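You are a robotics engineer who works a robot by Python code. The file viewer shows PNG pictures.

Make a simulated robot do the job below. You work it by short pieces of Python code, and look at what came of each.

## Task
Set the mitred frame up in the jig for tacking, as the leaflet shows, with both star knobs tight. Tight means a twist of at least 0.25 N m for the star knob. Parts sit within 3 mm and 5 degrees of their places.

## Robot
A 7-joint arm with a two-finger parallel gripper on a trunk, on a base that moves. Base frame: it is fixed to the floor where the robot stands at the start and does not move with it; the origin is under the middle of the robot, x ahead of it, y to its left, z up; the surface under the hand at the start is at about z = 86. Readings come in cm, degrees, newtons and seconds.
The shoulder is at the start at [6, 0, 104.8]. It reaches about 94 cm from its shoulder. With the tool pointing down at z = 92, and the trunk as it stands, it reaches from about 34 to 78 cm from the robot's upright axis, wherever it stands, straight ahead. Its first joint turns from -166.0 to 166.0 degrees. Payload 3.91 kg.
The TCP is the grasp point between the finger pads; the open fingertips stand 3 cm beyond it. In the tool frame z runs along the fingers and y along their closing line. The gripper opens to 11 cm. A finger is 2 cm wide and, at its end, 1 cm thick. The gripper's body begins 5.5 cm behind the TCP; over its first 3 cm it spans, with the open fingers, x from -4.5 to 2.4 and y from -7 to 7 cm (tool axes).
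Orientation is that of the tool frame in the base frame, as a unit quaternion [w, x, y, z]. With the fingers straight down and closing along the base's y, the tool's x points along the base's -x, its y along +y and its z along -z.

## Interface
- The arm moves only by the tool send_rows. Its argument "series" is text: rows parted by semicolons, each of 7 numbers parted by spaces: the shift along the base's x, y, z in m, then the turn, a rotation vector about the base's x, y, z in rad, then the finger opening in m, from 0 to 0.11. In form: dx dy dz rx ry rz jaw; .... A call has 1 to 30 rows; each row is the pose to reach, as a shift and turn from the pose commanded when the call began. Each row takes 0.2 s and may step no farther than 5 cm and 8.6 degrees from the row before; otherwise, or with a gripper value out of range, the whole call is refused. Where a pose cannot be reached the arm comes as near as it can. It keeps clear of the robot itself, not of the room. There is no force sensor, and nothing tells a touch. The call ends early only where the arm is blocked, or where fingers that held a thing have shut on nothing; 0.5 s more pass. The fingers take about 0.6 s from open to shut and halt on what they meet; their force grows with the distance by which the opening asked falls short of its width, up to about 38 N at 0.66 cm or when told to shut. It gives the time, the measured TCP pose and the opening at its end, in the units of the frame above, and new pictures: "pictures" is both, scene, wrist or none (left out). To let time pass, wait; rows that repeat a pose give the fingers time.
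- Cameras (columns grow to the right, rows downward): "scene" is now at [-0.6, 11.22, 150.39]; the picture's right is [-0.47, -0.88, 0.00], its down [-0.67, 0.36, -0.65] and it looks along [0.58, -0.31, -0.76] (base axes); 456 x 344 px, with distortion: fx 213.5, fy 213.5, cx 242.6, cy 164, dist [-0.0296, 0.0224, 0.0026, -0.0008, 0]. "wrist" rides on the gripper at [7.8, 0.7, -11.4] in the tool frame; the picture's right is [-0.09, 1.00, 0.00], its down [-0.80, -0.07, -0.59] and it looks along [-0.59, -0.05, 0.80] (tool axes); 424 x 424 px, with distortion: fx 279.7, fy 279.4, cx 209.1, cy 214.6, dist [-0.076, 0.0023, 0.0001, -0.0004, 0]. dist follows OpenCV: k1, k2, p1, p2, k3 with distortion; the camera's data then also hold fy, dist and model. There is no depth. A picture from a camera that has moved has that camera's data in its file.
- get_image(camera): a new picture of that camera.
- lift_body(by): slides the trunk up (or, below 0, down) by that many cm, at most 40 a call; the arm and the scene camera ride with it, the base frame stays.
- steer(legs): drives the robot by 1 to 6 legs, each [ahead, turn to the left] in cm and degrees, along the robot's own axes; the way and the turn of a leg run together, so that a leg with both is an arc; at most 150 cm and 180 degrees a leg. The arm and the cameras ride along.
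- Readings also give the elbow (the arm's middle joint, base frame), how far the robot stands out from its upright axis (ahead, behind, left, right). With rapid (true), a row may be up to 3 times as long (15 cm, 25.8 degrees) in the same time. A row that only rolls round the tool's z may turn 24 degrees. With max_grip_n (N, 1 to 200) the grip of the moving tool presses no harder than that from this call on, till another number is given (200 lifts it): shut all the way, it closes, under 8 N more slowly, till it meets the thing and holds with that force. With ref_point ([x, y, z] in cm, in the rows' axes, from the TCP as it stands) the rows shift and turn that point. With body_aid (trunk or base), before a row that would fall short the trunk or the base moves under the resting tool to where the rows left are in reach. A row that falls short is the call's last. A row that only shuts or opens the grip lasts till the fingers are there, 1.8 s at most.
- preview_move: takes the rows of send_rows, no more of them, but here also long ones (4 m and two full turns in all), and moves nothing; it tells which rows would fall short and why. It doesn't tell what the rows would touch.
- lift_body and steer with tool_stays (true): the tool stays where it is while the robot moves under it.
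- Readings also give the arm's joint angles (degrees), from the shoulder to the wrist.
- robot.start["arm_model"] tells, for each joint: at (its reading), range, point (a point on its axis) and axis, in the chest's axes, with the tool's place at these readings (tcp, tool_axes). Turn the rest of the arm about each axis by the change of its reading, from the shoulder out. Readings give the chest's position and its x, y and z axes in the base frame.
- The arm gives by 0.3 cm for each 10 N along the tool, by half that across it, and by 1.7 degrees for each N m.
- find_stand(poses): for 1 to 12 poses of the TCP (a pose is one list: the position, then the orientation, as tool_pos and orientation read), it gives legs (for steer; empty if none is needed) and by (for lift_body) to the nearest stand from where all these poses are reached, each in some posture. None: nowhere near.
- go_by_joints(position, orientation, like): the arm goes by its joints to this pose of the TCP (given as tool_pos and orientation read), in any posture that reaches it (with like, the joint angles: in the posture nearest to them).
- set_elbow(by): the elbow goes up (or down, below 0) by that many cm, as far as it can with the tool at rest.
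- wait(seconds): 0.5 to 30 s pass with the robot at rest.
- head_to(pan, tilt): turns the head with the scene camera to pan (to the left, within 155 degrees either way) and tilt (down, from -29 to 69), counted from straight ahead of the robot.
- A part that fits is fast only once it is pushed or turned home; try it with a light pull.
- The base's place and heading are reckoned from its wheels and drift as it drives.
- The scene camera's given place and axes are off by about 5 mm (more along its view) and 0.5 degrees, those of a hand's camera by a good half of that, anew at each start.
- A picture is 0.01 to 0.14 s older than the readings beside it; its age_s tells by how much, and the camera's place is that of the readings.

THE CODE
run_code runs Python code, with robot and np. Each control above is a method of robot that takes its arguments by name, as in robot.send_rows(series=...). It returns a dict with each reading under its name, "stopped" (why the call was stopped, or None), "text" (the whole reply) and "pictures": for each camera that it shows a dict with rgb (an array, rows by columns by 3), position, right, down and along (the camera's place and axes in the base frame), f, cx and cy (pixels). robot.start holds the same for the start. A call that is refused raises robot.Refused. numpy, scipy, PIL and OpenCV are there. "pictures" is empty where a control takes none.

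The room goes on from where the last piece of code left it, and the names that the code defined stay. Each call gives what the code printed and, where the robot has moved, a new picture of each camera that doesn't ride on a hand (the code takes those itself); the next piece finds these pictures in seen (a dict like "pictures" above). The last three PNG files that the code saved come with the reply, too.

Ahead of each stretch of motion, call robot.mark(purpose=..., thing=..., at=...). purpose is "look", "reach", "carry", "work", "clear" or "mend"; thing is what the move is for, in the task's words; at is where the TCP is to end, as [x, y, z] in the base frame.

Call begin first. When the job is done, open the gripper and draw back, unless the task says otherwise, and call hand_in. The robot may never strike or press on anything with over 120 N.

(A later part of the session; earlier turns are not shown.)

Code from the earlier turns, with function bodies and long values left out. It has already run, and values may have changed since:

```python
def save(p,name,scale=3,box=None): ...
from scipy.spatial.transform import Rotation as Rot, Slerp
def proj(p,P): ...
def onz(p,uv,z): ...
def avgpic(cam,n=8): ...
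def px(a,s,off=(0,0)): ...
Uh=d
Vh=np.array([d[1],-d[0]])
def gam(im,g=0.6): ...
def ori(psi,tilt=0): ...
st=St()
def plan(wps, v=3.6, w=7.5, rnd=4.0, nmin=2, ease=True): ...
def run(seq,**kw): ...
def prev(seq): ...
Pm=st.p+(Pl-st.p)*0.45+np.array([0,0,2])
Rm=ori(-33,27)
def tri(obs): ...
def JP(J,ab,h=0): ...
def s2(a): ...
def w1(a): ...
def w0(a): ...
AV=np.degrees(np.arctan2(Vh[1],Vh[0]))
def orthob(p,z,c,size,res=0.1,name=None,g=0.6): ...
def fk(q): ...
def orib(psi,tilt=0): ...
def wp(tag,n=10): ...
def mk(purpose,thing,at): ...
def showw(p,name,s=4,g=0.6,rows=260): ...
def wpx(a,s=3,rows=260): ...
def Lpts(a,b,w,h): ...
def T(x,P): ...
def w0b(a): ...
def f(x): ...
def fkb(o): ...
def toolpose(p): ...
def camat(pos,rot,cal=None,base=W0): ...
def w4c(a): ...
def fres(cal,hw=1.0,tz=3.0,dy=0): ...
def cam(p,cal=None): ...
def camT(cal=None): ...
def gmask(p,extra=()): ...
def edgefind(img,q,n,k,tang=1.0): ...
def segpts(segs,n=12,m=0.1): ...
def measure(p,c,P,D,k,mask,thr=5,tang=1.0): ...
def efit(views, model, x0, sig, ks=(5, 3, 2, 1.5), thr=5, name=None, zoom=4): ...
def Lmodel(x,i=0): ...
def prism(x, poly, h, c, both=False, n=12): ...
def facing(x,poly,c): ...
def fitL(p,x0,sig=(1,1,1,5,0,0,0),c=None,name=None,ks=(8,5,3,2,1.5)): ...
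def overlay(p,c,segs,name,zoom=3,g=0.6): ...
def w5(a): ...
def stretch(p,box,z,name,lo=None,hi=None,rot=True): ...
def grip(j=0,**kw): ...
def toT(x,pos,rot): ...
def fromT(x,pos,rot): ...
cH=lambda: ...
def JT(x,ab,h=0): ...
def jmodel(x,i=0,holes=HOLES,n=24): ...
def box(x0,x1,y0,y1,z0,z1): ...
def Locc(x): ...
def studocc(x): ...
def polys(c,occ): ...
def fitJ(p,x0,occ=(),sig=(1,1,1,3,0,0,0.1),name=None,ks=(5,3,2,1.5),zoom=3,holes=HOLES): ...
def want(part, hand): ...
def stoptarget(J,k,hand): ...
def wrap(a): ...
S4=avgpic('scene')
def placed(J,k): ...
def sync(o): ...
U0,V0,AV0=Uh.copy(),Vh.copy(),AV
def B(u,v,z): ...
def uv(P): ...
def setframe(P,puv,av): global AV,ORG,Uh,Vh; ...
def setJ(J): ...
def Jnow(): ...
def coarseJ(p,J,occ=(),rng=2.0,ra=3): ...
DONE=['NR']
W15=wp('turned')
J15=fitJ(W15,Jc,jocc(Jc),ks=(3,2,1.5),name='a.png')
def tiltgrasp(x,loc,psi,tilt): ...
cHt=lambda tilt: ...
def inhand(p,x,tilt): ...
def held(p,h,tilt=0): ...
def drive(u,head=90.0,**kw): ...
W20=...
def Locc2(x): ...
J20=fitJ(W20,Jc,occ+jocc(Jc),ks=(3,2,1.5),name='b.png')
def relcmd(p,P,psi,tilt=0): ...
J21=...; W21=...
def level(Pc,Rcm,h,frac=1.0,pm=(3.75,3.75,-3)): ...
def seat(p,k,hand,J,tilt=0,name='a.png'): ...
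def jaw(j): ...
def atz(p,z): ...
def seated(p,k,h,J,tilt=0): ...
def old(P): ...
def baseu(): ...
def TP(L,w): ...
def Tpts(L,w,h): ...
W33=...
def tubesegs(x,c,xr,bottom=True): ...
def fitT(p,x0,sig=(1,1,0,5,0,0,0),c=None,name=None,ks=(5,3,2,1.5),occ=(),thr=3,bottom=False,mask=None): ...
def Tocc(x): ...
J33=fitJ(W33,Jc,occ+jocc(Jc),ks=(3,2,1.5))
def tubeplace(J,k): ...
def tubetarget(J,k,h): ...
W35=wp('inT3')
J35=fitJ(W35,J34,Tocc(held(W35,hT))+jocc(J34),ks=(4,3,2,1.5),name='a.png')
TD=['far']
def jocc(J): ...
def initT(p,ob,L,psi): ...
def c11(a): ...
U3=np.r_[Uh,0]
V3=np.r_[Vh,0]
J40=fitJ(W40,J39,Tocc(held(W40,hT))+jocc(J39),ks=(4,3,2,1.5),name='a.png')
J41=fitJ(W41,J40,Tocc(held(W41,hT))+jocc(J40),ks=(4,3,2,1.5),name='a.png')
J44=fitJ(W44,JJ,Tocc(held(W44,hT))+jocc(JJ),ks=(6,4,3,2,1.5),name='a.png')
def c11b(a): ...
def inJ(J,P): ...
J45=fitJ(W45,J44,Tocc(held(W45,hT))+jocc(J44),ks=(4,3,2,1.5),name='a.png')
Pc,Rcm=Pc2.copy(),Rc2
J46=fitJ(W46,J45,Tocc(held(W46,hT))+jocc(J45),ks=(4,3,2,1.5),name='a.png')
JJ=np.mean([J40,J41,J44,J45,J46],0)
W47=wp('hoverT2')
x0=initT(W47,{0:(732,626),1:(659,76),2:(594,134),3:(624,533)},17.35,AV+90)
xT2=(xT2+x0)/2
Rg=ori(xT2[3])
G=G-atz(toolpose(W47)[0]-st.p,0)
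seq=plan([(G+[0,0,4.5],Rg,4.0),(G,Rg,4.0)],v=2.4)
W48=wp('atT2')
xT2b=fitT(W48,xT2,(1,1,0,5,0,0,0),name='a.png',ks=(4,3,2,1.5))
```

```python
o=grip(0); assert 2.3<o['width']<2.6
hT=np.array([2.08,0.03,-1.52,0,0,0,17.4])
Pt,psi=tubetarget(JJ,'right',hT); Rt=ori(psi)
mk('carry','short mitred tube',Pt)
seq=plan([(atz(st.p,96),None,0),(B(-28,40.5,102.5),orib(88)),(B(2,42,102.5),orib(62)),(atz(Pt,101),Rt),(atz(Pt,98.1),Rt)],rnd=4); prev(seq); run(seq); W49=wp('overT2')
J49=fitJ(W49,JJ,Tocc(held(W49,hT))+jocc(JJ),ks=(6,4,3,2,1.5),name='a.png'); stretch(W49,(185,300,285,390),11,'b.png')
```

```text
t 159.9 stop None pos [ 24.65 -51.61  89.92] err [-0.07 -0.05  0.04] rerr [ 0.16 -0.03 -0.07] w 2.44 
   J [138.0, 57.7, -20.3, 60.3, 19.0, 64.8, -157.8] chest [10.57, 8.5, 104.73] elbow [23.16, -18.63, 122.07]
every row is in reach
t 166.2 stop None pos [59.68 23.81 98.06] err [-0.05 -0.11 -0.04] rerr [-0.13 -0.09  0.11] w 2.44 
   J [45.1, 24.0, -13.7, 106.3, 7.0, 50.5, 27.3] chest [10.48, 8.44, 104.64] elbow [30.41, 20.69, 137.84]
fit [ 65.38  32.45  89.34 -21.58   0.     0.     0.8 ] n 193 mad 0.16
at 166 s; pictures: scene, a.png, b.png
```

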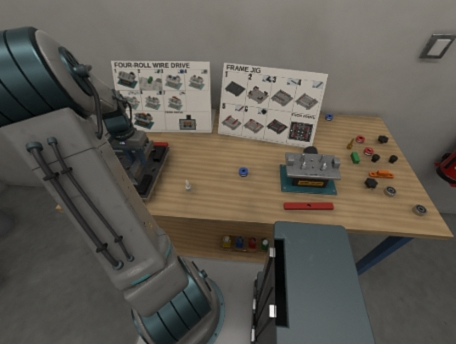

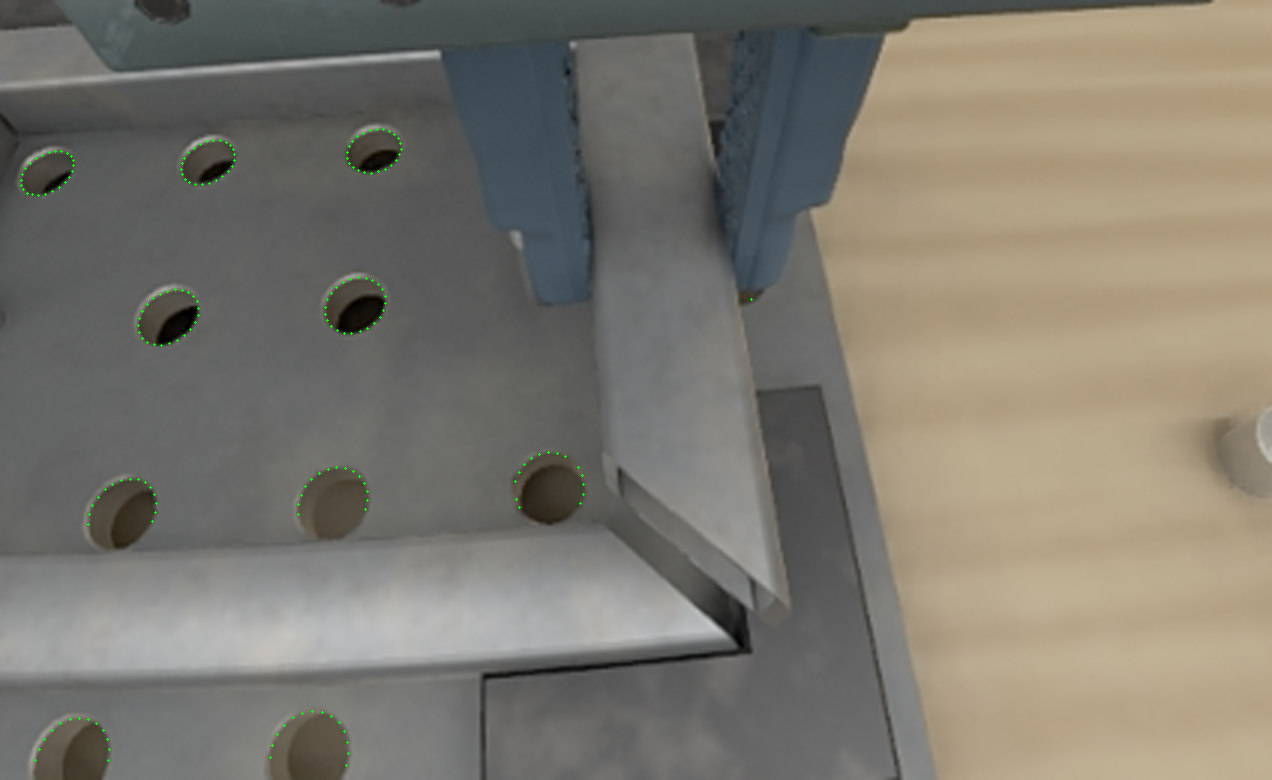

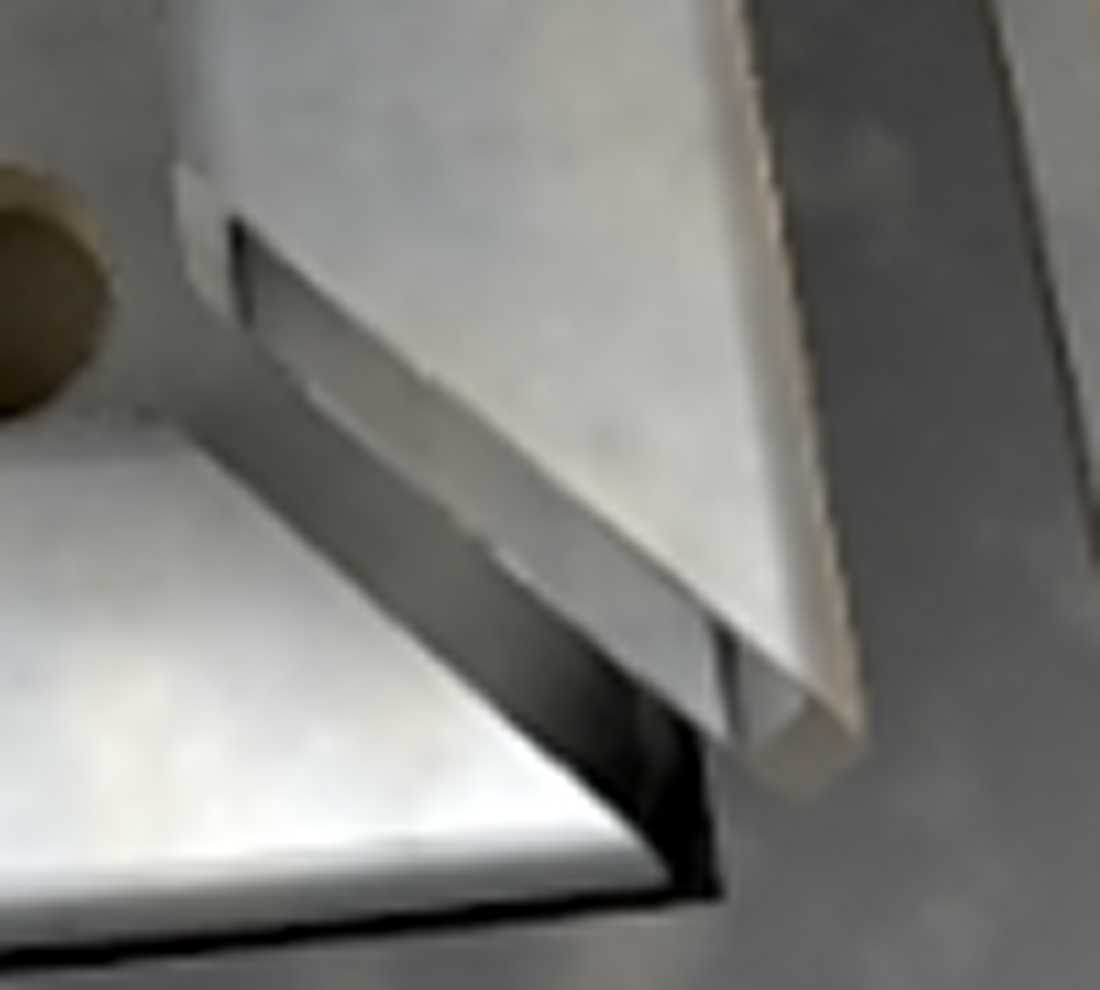

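```python
a=onz(cH(),c11b([[240,213],[700,600]]),-1.47); b=onz(cH(),c11b([[320,412],[700,728]]),-3.95); c=inJ(J49,onz(cam(W49),c11b([[230,475],[600,800]]),J49[2]+2.62))
print('held x-y',a[:,0]-a[:,1],b[:,0]-b[:,1],'long b-a',c[:,0]-c[:,1])
hT[2]=-1.47; hT[0]=np.r_[a[:,0]-a[:,1],b[:,0]-b[:,1]].mean()+8.7-1.22
Pc,Rcm=relcmd(W49,*tubetarget(J49,'right',hT)); print(hT)
assert abs(hT[0]-2.1)<0.15
mk('carry','short mitred tube',Pc)
run(plan([(Pc+[0,0,2.85]-0.15*U3,Rcm)],v=1.2)); W50=wp('nearT2')
J50=fitJ(W50,J49,Tocc(held(W50,hT))+jocc(J49),ks=(4,3,2,1.5),name='a.png'); Pc2,Rc2=relcmd(W50,*tubetarget(J50,'right',hT)); print(Pc,Pc2,uv(Pc2)-uv(st.p))
```

```text
held x-y [-5.43 -5.39] [-5.44 -5.36] long b-a [2.33 2.36]
to go [ 0.07  0.14 -4.64] -0.04
[ 2.08  0.03 -1.47  0.    0.    0.   17.4 ]
t 167.2 stop None pos [59.7  23.91 96.32] err [-0.04 -0.01  0.01] rerr [-0.23  0.04  0.16] w 2.44 
   J [45.2, 25.5, -13.5, 107.2, 7.5, 48.2, 26.9] chest [10.47, 8.46, 104.64] elbow [31.31, 20.74, 137.4]
fit [ 65.37  32.42  89.27 -21.58   0.     0.     0.8 ] n 176 mad 0.13
to go [ 0.07  0.03 -2.95] -0.1
[59.8  24.06 93.46] [59.81 23.95 93.36] [0.05 0.05]
at 167 s; pictures: scene, a.png
```

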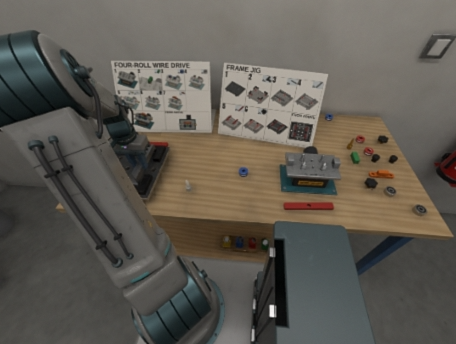

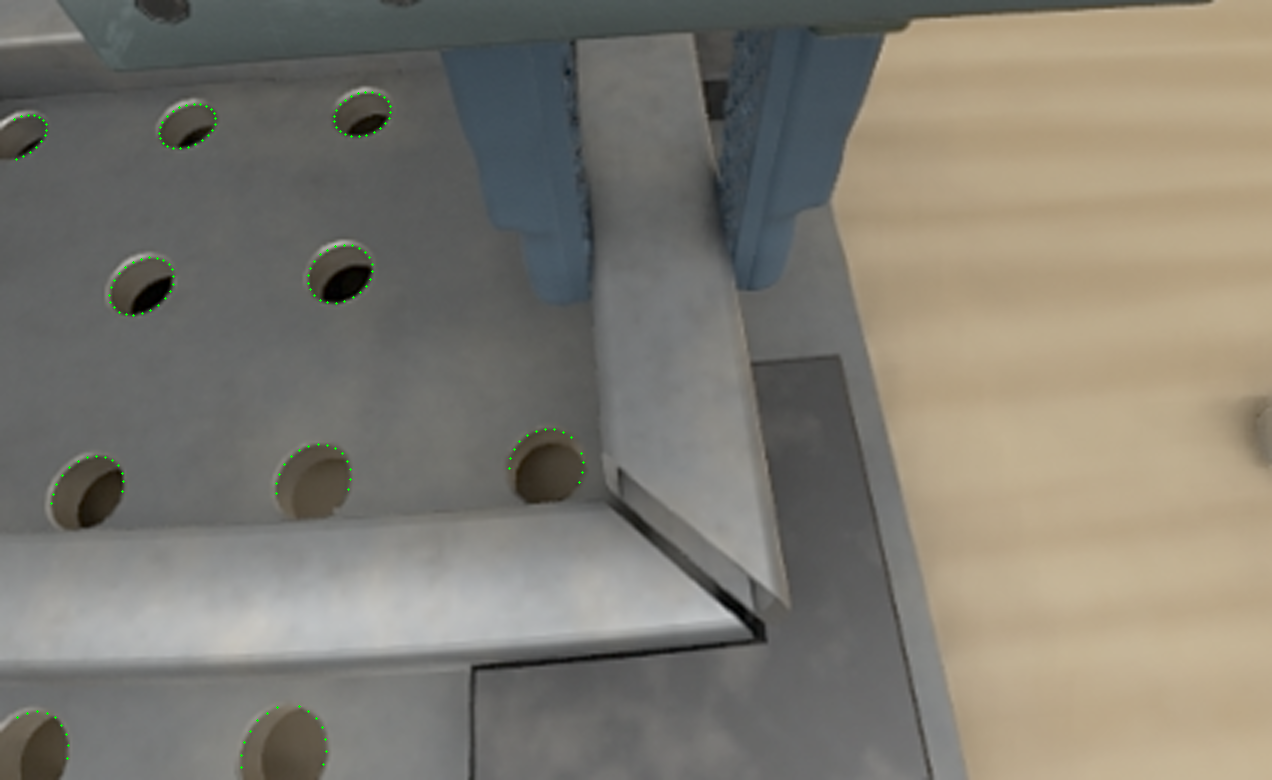

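```python
Pc,Rcm=Pc2-0.03*V3,Rc2
run([(Pc+[0,0,z]-d*U3,Rcm,0) for z,d in ((2.6,.13),(2.25,.09),(1.95,-.05),(1.6,-.06),(1.1,-.04),(0.55,-.02),(0.1,0),(-0.3,0))]); W51=wp('inT2')
J51=fitJ(W51,J50,Tocc(held(W51,hT))+jocc(J50),ks=(4,3,2,1.5),name='a.png'); P_,_=relcmd(W51,*tubetarget(J51,'right',hT)); print(uv(P_)-uv(st.p))
# bar behind the jig, from earlier hand pictures (in jig coordinates)
def barpts(x,n=10):
    L,w,h,rh=x[6:10]; segs=[]
    for s in (-1,1):
        for k in range(4): segs.append([[(-L/2+.6)+(L-1.2)*k/4,s*w/2,0],[(-L/2+.6)+(L-1.2)*(k+1)/4,s*w/2,0]])
        segs.append([[s*L/2,-w/2+.5,0],[s*L/2,w/2-.5,0]])
    return np.array(segs)
def relJ(p,J):
    c=cam(p); Rz=Rot.from_euler('z',-J[3],degrees=True); q=dict(c); q['position']=Rz.apply(c['position']-J[:3])+[0,0,89.34]
    for k in ('right','down','along'): q[k]=Rz.apply(c[k])
    return q
X,e=tri([(relJ(W20,J20),wpx((833,478))),(relJ(W21,J21),wpx((871,251))),(relJ(W33,J33),wpx((926,373))),(relJ(W35,J35),wpx((1020,259))),(relJ(W15,J15),wpx((1239,237)))]); print(X,np.ravel(e))
print(onz(relJ(W33,J33),wpx([[962,678],[1057,667],[889,154],[833,158]]),X[2]), onz(relJ(W35,J35),wpx([[996,259],[1045,259]]),X[2]))
```

```text
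t 169.0 stop None pos [59.65 23.85 93.38] err [-0.13 -0.11  0.32] rerr [0.   0.   0.25] w 2.44 
   J [47.2, 28.4, -11.1, 108.3, 7.4, 44.1, 27.2] chest [10.44, 8.45, 104.65] elbow [32.9, 20.73, 136.19]
fit [ 65.34  32.42  89.24 -21.61   0.     0.     0.8 ] n 117 mad 0.13
to go [-0.04  0.04  0.02] 0.02
[ 0.03 -0.05]
[16.33 -3.56 87.18] [ 0.36 -0.01 -0.32 -0.24 -0.16  0.34  0.6  -0.5  -0.38  0.21]
[[ 14.93 -11.89  87.18]
 [ 17.55 -12.    87.18]
 [ 17.39   4.75  87.18]
 [ 15.27   4.79  87.18]] [[15.8  -3.47 87.18]
 [17.   -3.59 87.18]]
at 169 s; pictures: scene, a.png
```

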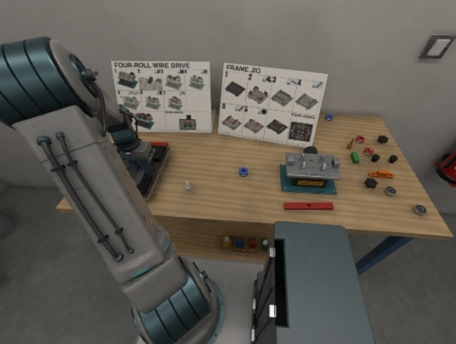

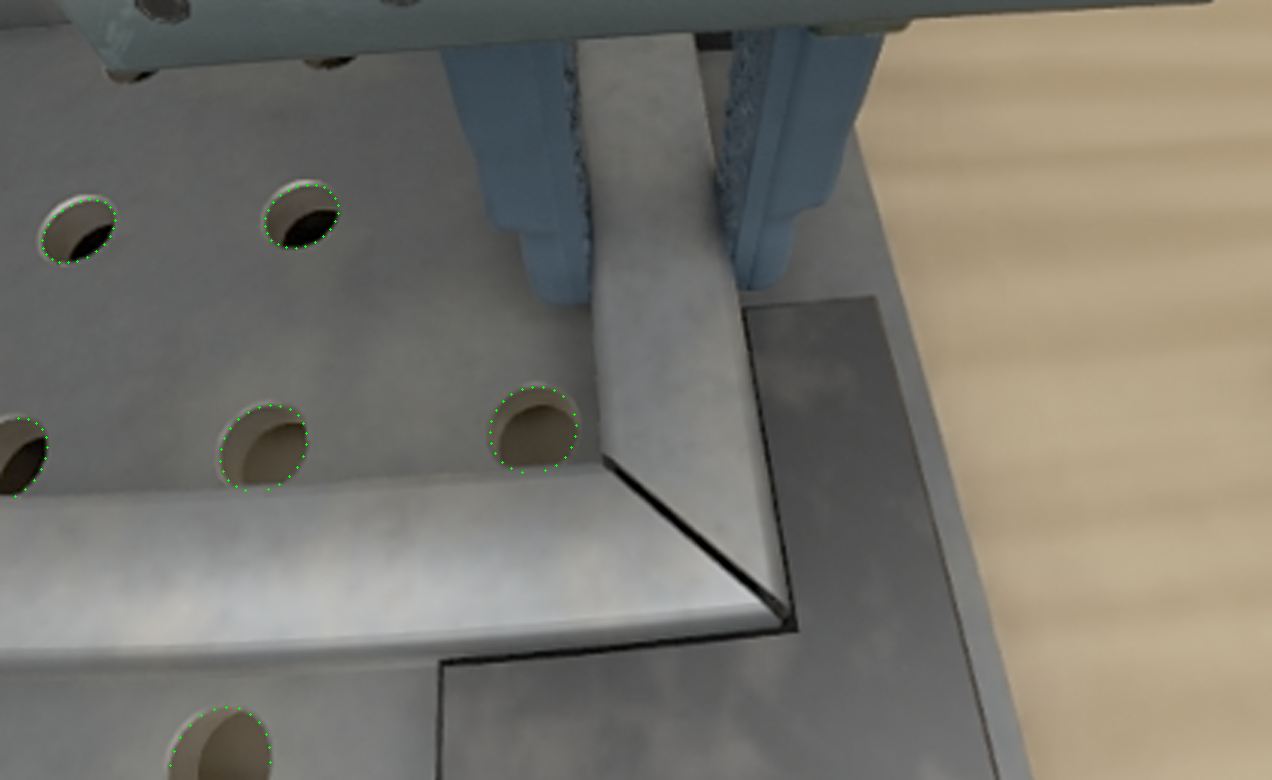

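```python
TD.append('right'); JJ=np.mean([J44,J45,J46,J49,J50,J51],0); setJ(JJ)
xR=np.r_[JT(JJ,[-3.56,16.35],87.05-JJ[2]),JJ[3]+90,0,0,17,2.4,1.0,0.575]
G=T(xR,[2.5,0,2.2]); Rg=ori(xR[3])
mk('clear','short mitred tube',atz(Pc,99.5))
run([(Pc+[0,0,-0.05],Rcm,0),(Pc+[0,0,-0.05],Rcm,3.7)])
mk('reach','clamp bar',G)
seq=plan([(atz(Pc,99.8),None,3.7),(atz(G,99)-2*V3,orib(80)),(atz(G,96)+0.2*V3,Rg,3.7)],rnd=2.5); prev(seq+[(G,Rg,3.7)]); run(seq); W52=wp('hoverR2')
def circ(x,r,z=0,n=24,c=(0,0)):
    t=np.linspace(0,2*np.pi,n,endpoint=False); P=np.c_[c[0]+r*np.cos(t),c[1]+r*np.sin(t),np.full(n,z)]; D=np.c_[-np.sin(t),np.cos(t),np.zeros(n)]; Pw=T(x,P); return Pw,T(x,P+D)-Pw
def fitR(p,x0,sig=(1,1,0,5,0,0,0,0.2,0,0.1),c=None,name=None,ks=(6,4,3,2,1.5),occ=()):
    c=cam(p) if c is None else c; x0=np.array(x0,float); e=Rot.from_euler('ZYX',x0[3:6],degrees=True).inv().apply(c['position']-x0[:3])
    def model(x,i):
        s=barpts(x)
        for k in range(len(s)):
            m=s[k].mean(0); ax=0 if abs(m[1])<0.1 else 1
            s[k,:,2]=-x[8] if (e[ax]-m[ax])*np.sign(m[ax])>0 else -0.08
        P,D=segpts(T(x,s.reshape(-1,3)).reshape(-1,2,3),10,0.05); P2,D2=circ(x,x[9]); return np.r_[P,P2],np.r_[D,D2]
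    return efit([(p,c,gmask(p,polys(c,occ)))],model,x0,sig,ks,thr=4,name=name,zoom=3)
xR2=fitR(W52,xR,name='a.png'); J52=fitJ(W52,JJ,jocc(JJ),ks=(5,3,2,1.5)); print(inJ(J52,xR2[:3]),inJ(J52,toolpose(W52)[0]))
```

```text
drift [-0.68 -0.31] 0.09 base uv [12.26  6.9 ] heading 89.7
t 169.7 stop None pos [59.66 23.83 93.36] err [-0.12 -0.13  0.05] rerr [0.   0.   0.25] w 3.73 
   J [47.2, 28.3, -11.2, 108.3, 7.4, 44.1, 27.1] chest [10.46, 8.45, 104.63] elbow [32.9, 20.73, 136.19]
every row is in reach
t 173.3 stop None pos [80.4  25.25 96.27] err [ 0.07 -0.09  0.27] rerr [-0.06  0.09  0.13] w 3.73 
   J [61.0, 56.9, 6.3, 48.7, -5.6, 74.8, -56.6] chest [10.48, 8.44, 104.64] elbow [46.26, 18.62, 122.6]
fit [79.32 23.05 87.05 69.27  0.    0.   17.    2.25  1.    0.61] n 106 mad 0.17
fit [ 65.44  32.36  89.38 -21.56   0.     0.     0.81] n 74 mad 0.16
[16.33 -3.55 -2.33] [16.59 -1.15  6.85]
at 173 s; pictures: scene, a.png
```

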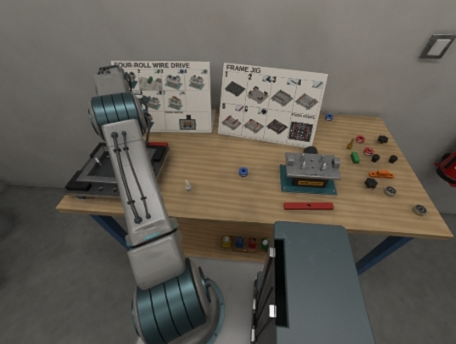

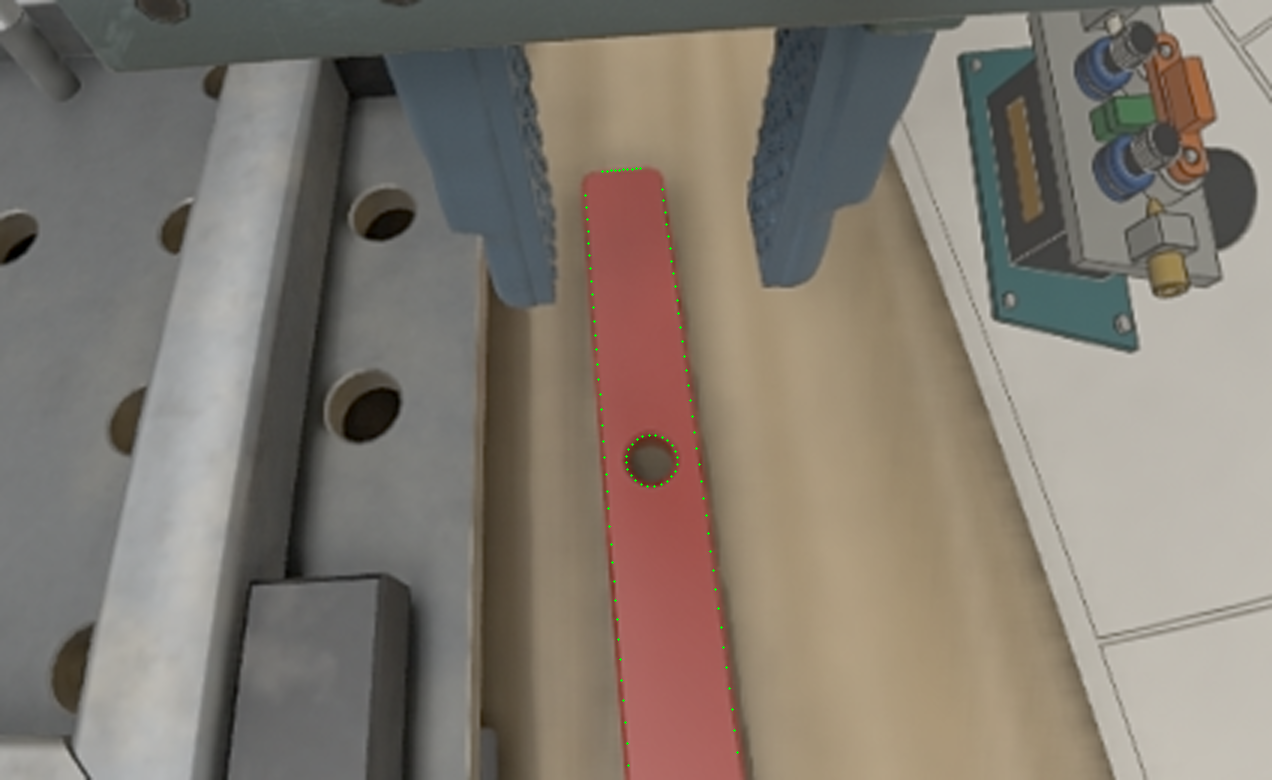

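```python
U3=np.r_[Uh,0]; V3=np.r_[Vh,0]
G,Rg=relcmd(W52,atz(T(xR2,[2.5,0,0]),89.27),xR2[3])
mk('reach','clamp bar',G)
run(plan([(G+[0,0,2.5]+0.22*V3,Rg,3.7),(G+0.2*V3,Rg,3.7)],v=1.4)); W53=wp('atR2')
xR3=fitR(W53,xR2,name='a.png'); print(inhand(W53,xR3,0),toolpose(W53)[0])
```

```text
to go [-0.24  0.2  -6.96] 0.83
t 175.0 stop None pos [80.27 25.34 89.05] err [-0.   -0.13  0.01] rerr [-0.22  0.12  0.19] w 3.73 
   J [60.9, 60.7, 6.0, 52.9, -5.9, 66.8, -57.1] chest [10.47, 8.45, 104.64] elbow [47.62, 18.69, 119.93]
fit [79.26 23.01 87.05 69.24  0.    0.   17.    2.26  1.    0.61] n 86 mad 0.14
[-2.55  0.2  -2.   -0.12 -0.23 -0.06 17.    2.26  1.    0.61] [80.35 25.34 89.04]
at 175 s; pictures: scene, a.png
```

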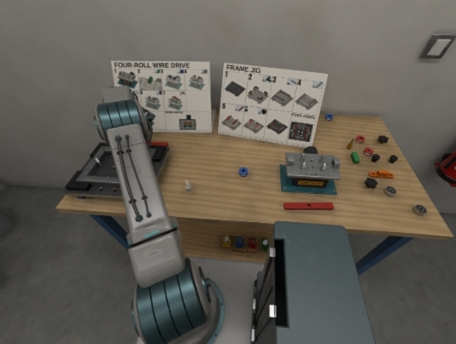

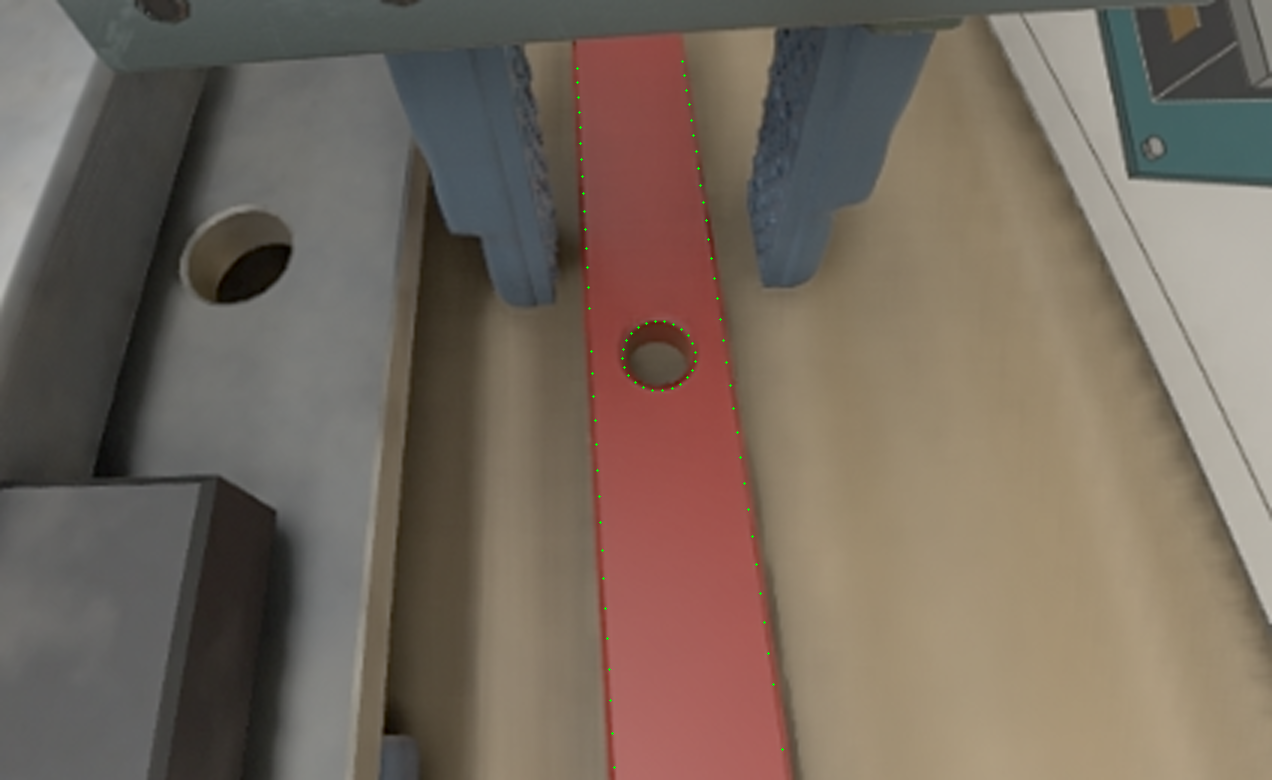

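```python
Pg=st.p-0.17*V3+[0,0,0.2]
o=run([(Pg,Rg,3.3),(Pg,Rg,0)]); assert 2.1<o['width']<2.6
hR=np.r_[-2.55,0.03,-2.22,0,0,0,17,2.26,1,0.61]
def barplace(J,s): return np.r_[JT(J,[7.5*s,0],0.12+2.5+1.0),J[3],0,0,17,2.26,1,0.61]
Pt,psi=want(barplace(JJ,1),hR); Rt=ori(psi)
mk('carry','clamp bar',Pt)
run(plan([(atz(st.p,100.2),None,0),(atz(Pt,100.2),Rt),(atz(Pt,98.6),Rt)],rnd=2)); W54=wp('overR2')
hR=fitR(W54,hR,(1,1,0.1,5,0,0,0,0.05,0,0.1),c=cH(),name='b.png')
def Rocc(x): return [T(x,box(-8.5,8.5,-1.25,1.25,0,-1))]
J54=fitJ(W54,JJ,Rocc(held(W54,hR))+jocc(JJ),ks=(6,4,3,2,1.5),name='a.png'); Pc2,Rc2=relcmd(W54,*want(barplace(J54,1),hR))
```

```text
t 176.5 stop None pos [80.18 25.5  89.17] err [ 0.06 -0.03 -0.07] rerr [0.09 0.07 0.19] w 2.37 
   J [60.9, 60.1, 6.1, 54.0, -5.8, 66.2, -57.0] chest [10.51, 8.45, 104.63] elbow [47.38, 18.62, 120.55]
t 181.2 stop None pos [70.49 38.31 98.56] err [ 0.03 -0.12 -0.04] rerr [-0.16  0.38  0.19] w 2.37 
   J [39.3, 44.3, -10.2, 69.4, 7.7, 67.3, 39.7] chest [10.5, 8.47, 104.67] elbow [38.5, 27.44, 129.27]
fit [-2.49  0.02 -2.2  -0.34  0.    0.   17.    2.45  1.    0.62] n 63 mad 0.13
fit [ 65.33  32.4   89.33 -21.58   0.     0.     0.81] n 181 mad 0.21
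to go [-0.07  0.14 -3.43] 0.24
at 181 s; pictures: scene, b.png, a.png
```

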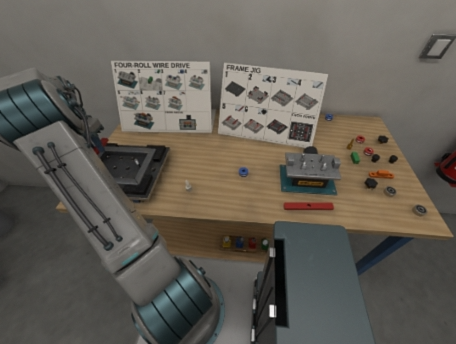

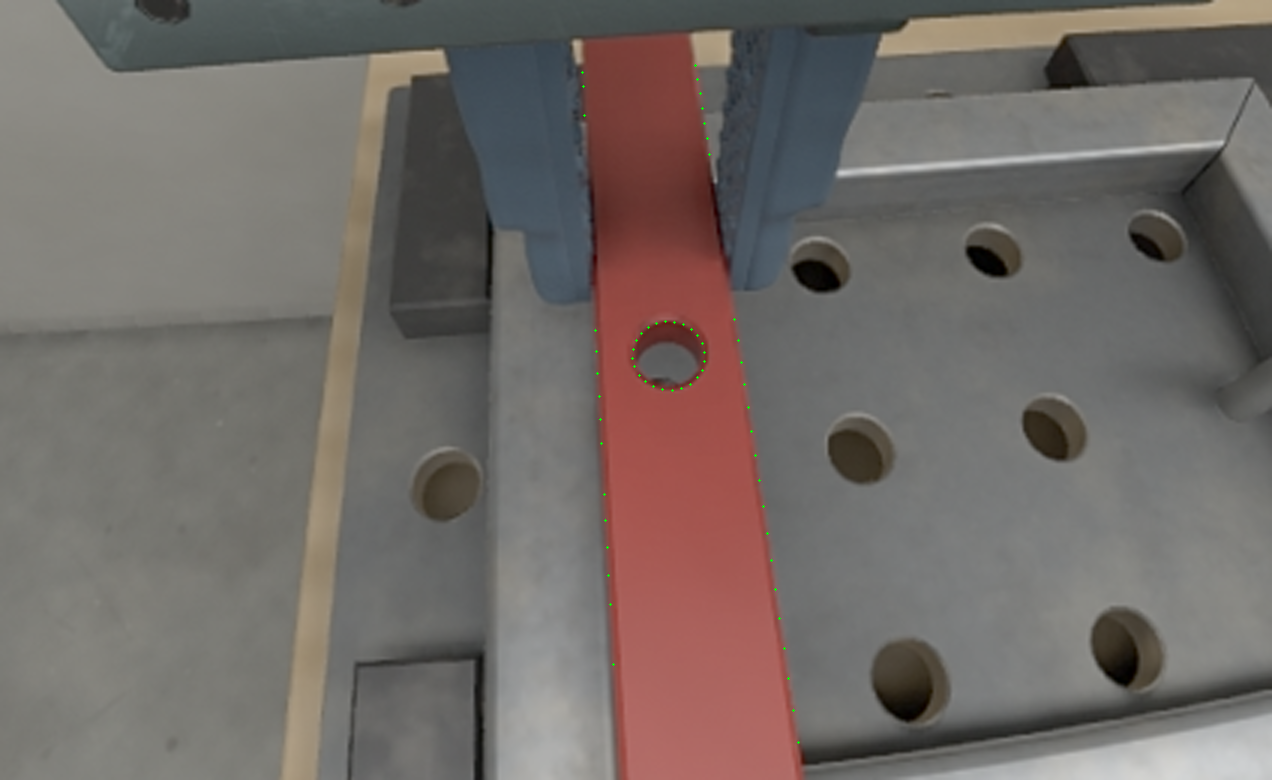

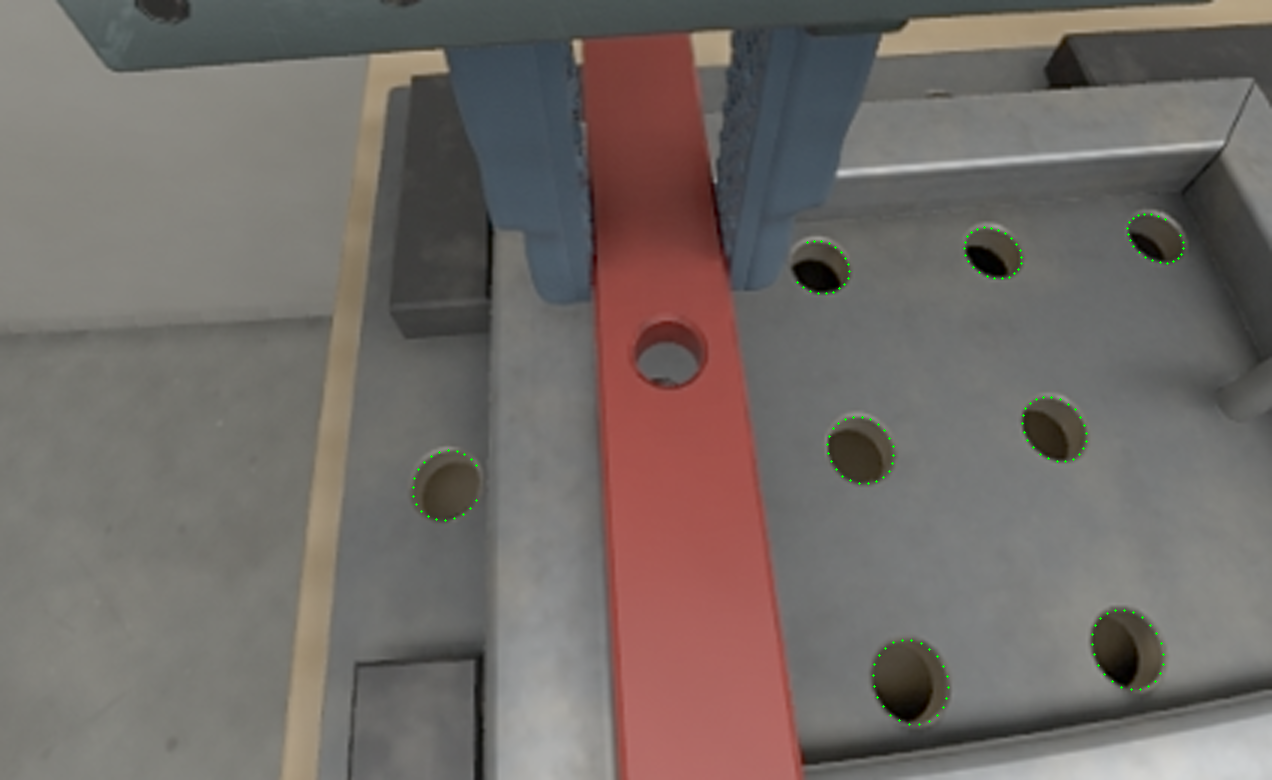

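```python
Pc,Rcm=Pc2.copy(),Rc2
run([(Pc+[0,0,z],Rcm,0) for z in (3.1,2.75,2.4,1.9,1.3,0.7,0.2,-0.2)]); W55=wp('inR2')
fitR(W55,hR,(1,1,0.1,5,0,0,0,0.05,0,0.1),c=cH(),ks=(2,1.5))
J55=fitJ(W55,J54,Rocc(held(W55,hR))+jocc(JJ),ks=(4,3,2,1.5),name='a.png'); P_,_=relcmd(W55,*want(barplace(J55,1),hR))
```

```text
t 183.1 stop None pos [70.22 38.4  95.14] err [-0.17 -0.17  0.17] rerr [-0.18  0.27 -0.05] w 2.37 
   J [39.2, 46.1, -10.0, 72.1, 8.1, 62.7, 39.5] chest [10.5, 8.47, 104.67] elbow [39.0, 27.36, 128.39]
fit [-2.45  0.02 -2.19 -0.4   0.    0.   17.    2.46  1.    0.66] n 59 mad 0.08
fit [ 65.27  32.42  89.31 -21.61   0.     0.     0.81] n 171 mad 0.21
to go [0.08 0.05 0.06] 0.24
at 183 s; pictures: scene, a.png
```

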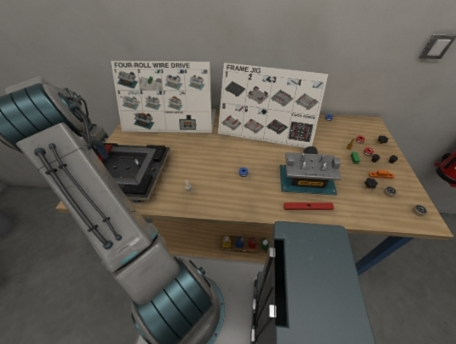

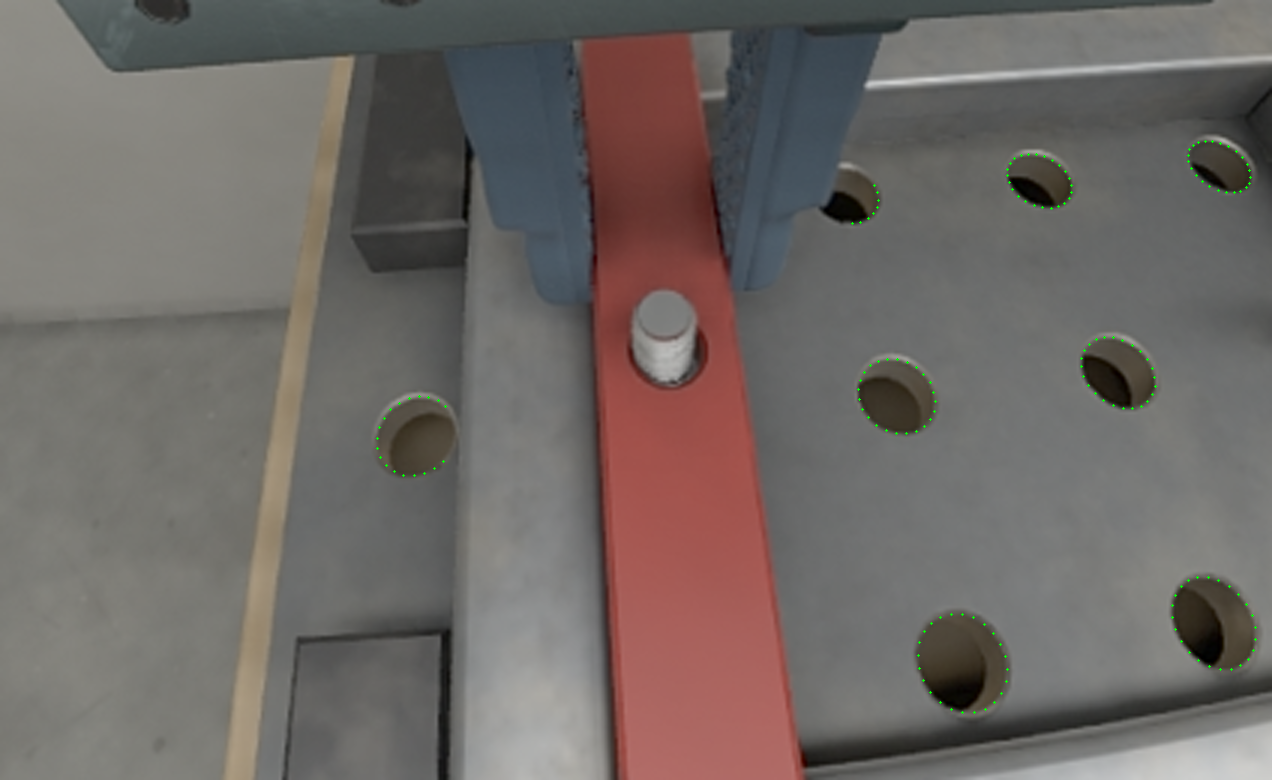

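```python
RD=[1]
def jocc(J): return [o for k in DONE for o in Locc(placed(J,k))]+[o for k in TD for o in Tocc(tubeplace(J,k))]+[o for s in RD for o in Rocc(barplace(J,s))]
xR=np.r_[B(-13.8,40.2,87.0),AV-86,0,0,17,2.35,1.0,0.6]
G=T(xR,[2.5,0,2.25]); Rg=ori(xR[3])
mk('clear','clamp bar',atz(Pc,100))
run([(Pc+[0,0,-0.05],Rcm,0),(Pc+[0,0,-0.05],Rcm,4.2)])
mk('reach','clamp bar',G)
seq=plan([(atz(Pc,100.5),None,4.2),(B(5,39.5,100),orib(-66)),(atz(G,98.5)-0.3*V3,Rg),(atz(G,96),Rg,4.2)],rnd=3); prev(seq+[(G,Rg,4.2)]); run(seq); W56=wp('hoverR1')
xR2=fitR(W56,xR,name='a.png',ks=(10,6,4,3,2,1.5)); print(uv(xR2[:3]))
save(gam(avgpic('scene')['rgbf']),'b.png',8,(50,125,185,215))
```

```text
t 183.8 stop None pos [70.26 38.49 95.14] err [-0.13 -0.08  0.02] rerr [-0.07  0.25 -0.05] w 4.15 
   J [39.1, 46.0, -10.0, 72.2, 8.1, 62.8, 39.6] chest [10.48, 8.45, 104.68] elbow [39.14, 27.82, 128.5]
every row is in reach
t 189.7 stop None pos [ 30.69 -30.67  96.  ] err [-0.09 -0.26  0.  ] rerr [ 0.3   0.36 -0.07] w 4.15 
   J [102.3, 32.5, -44.2, 106.7, 27.8, 52.6, 16.1] chest [10.47, 8.44, 104.67] elbow [30.02, -0.97, 135.09]
fit [  31.06  -28.11   87.   -107.67    0.      0.     17.      2.32    1.      0.63] n 105 mad 0.13
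[-14.06  39.78]
at 190 s; pictures: scene, a.png, b.png
```

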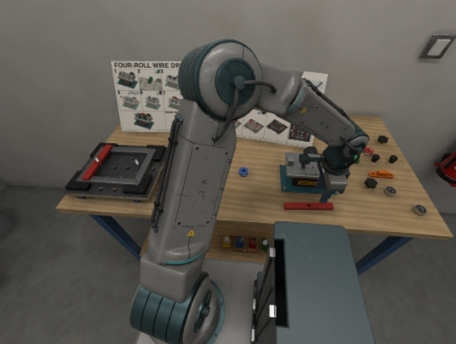

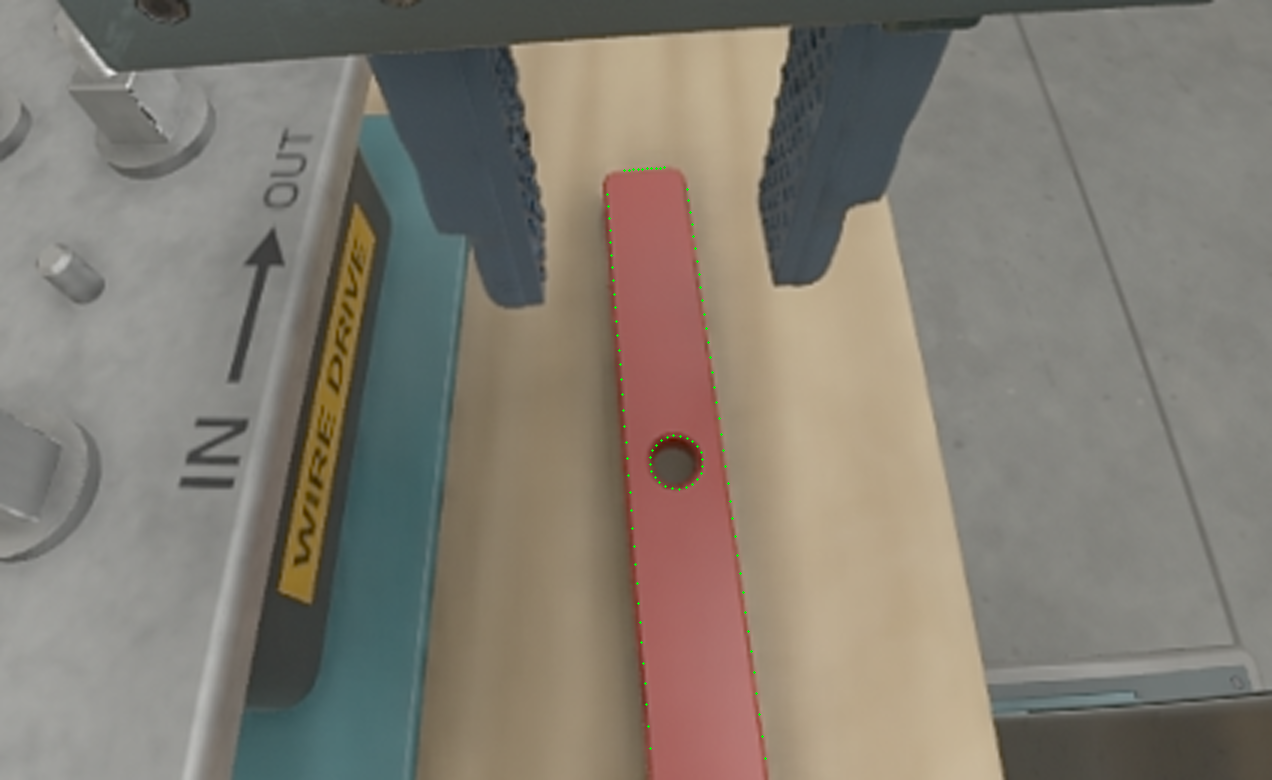

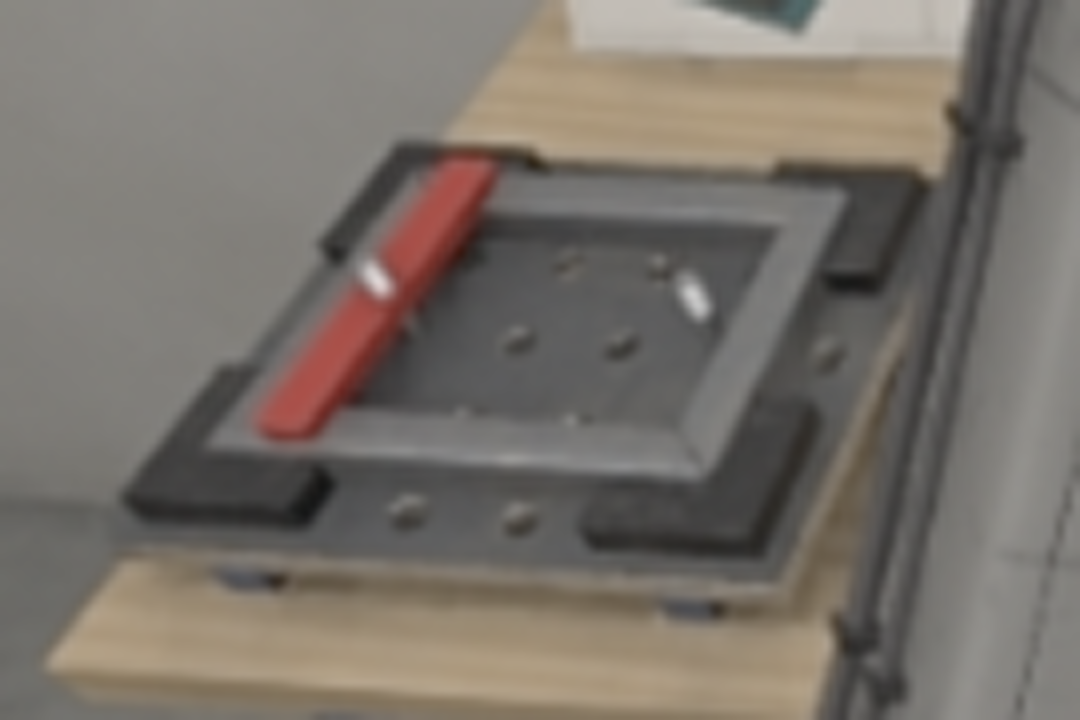

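```python
X,e=tri([(camat(np.array([25.95,-23.65,123.33]),ori(0)),w0([790,544])),(camat(Pm,Rm),w1([828,1048]))]); print('arrow tip',X,X[:2]@U0,X[:2]@V0,e)
c=cam(W56)
for z in (X[2],93,94): print(z,uv(onz(c,wpx([[273,228],[335,230],[240,700],[150,130]]),z)).ravel())
print(uv(T(xR2,[2.5,0,0])))
```

```text
arrow tip [ 37.68 -32.6   94.75] -16.24950878423442 47.0982478274099 [array([ 0.11, -0.15]), array([0.01, 0.34])]
94.7462699612782 [-16.08  47.12 -16.04  46.    -8.92  45.99 -18.27  50.12]
93 [-17.09  47.99 -17.04  46.71  -8.95  46.7  -19.58  51.39]
94 [-16.51  47.49 -16.47  46.3   -8.93  46.3  -18.83  50.66]
[-16.55  39.96]
at 190 s; pictures: none, as the robot has not moved
```

```python
print(onz(cH(),wpx([[115,70],[1200,3],[640,38]]),5.5))
save(gam(W56['rgbf'][::-1,::-1]),'a.png',2.5); S8=avgpic('scene',20); save(gam(S8['rgbf']),'b.png',10,(275,120,385,220))
print(proj(S8,st.p+st.r.apply([[2.4,-7,-5.5],[-4.5,-7,-5.5],[2.4,-5.3,-5.5],[2.4,5.3,-5.5],[0,-2,3]])))
```

```text
[[-2.23  5.58  5.5 ]
 [-2.25 -5.41  5.5 ]
 [-2.29  0.46  5.5 ]]
[[325.24 198.68]
 [350.63 198.89]
 [323.72 193.41]
 [315.36 164.65]
 [321.15 199.97]]
at 190 s; pictures: a.png, b.png
```

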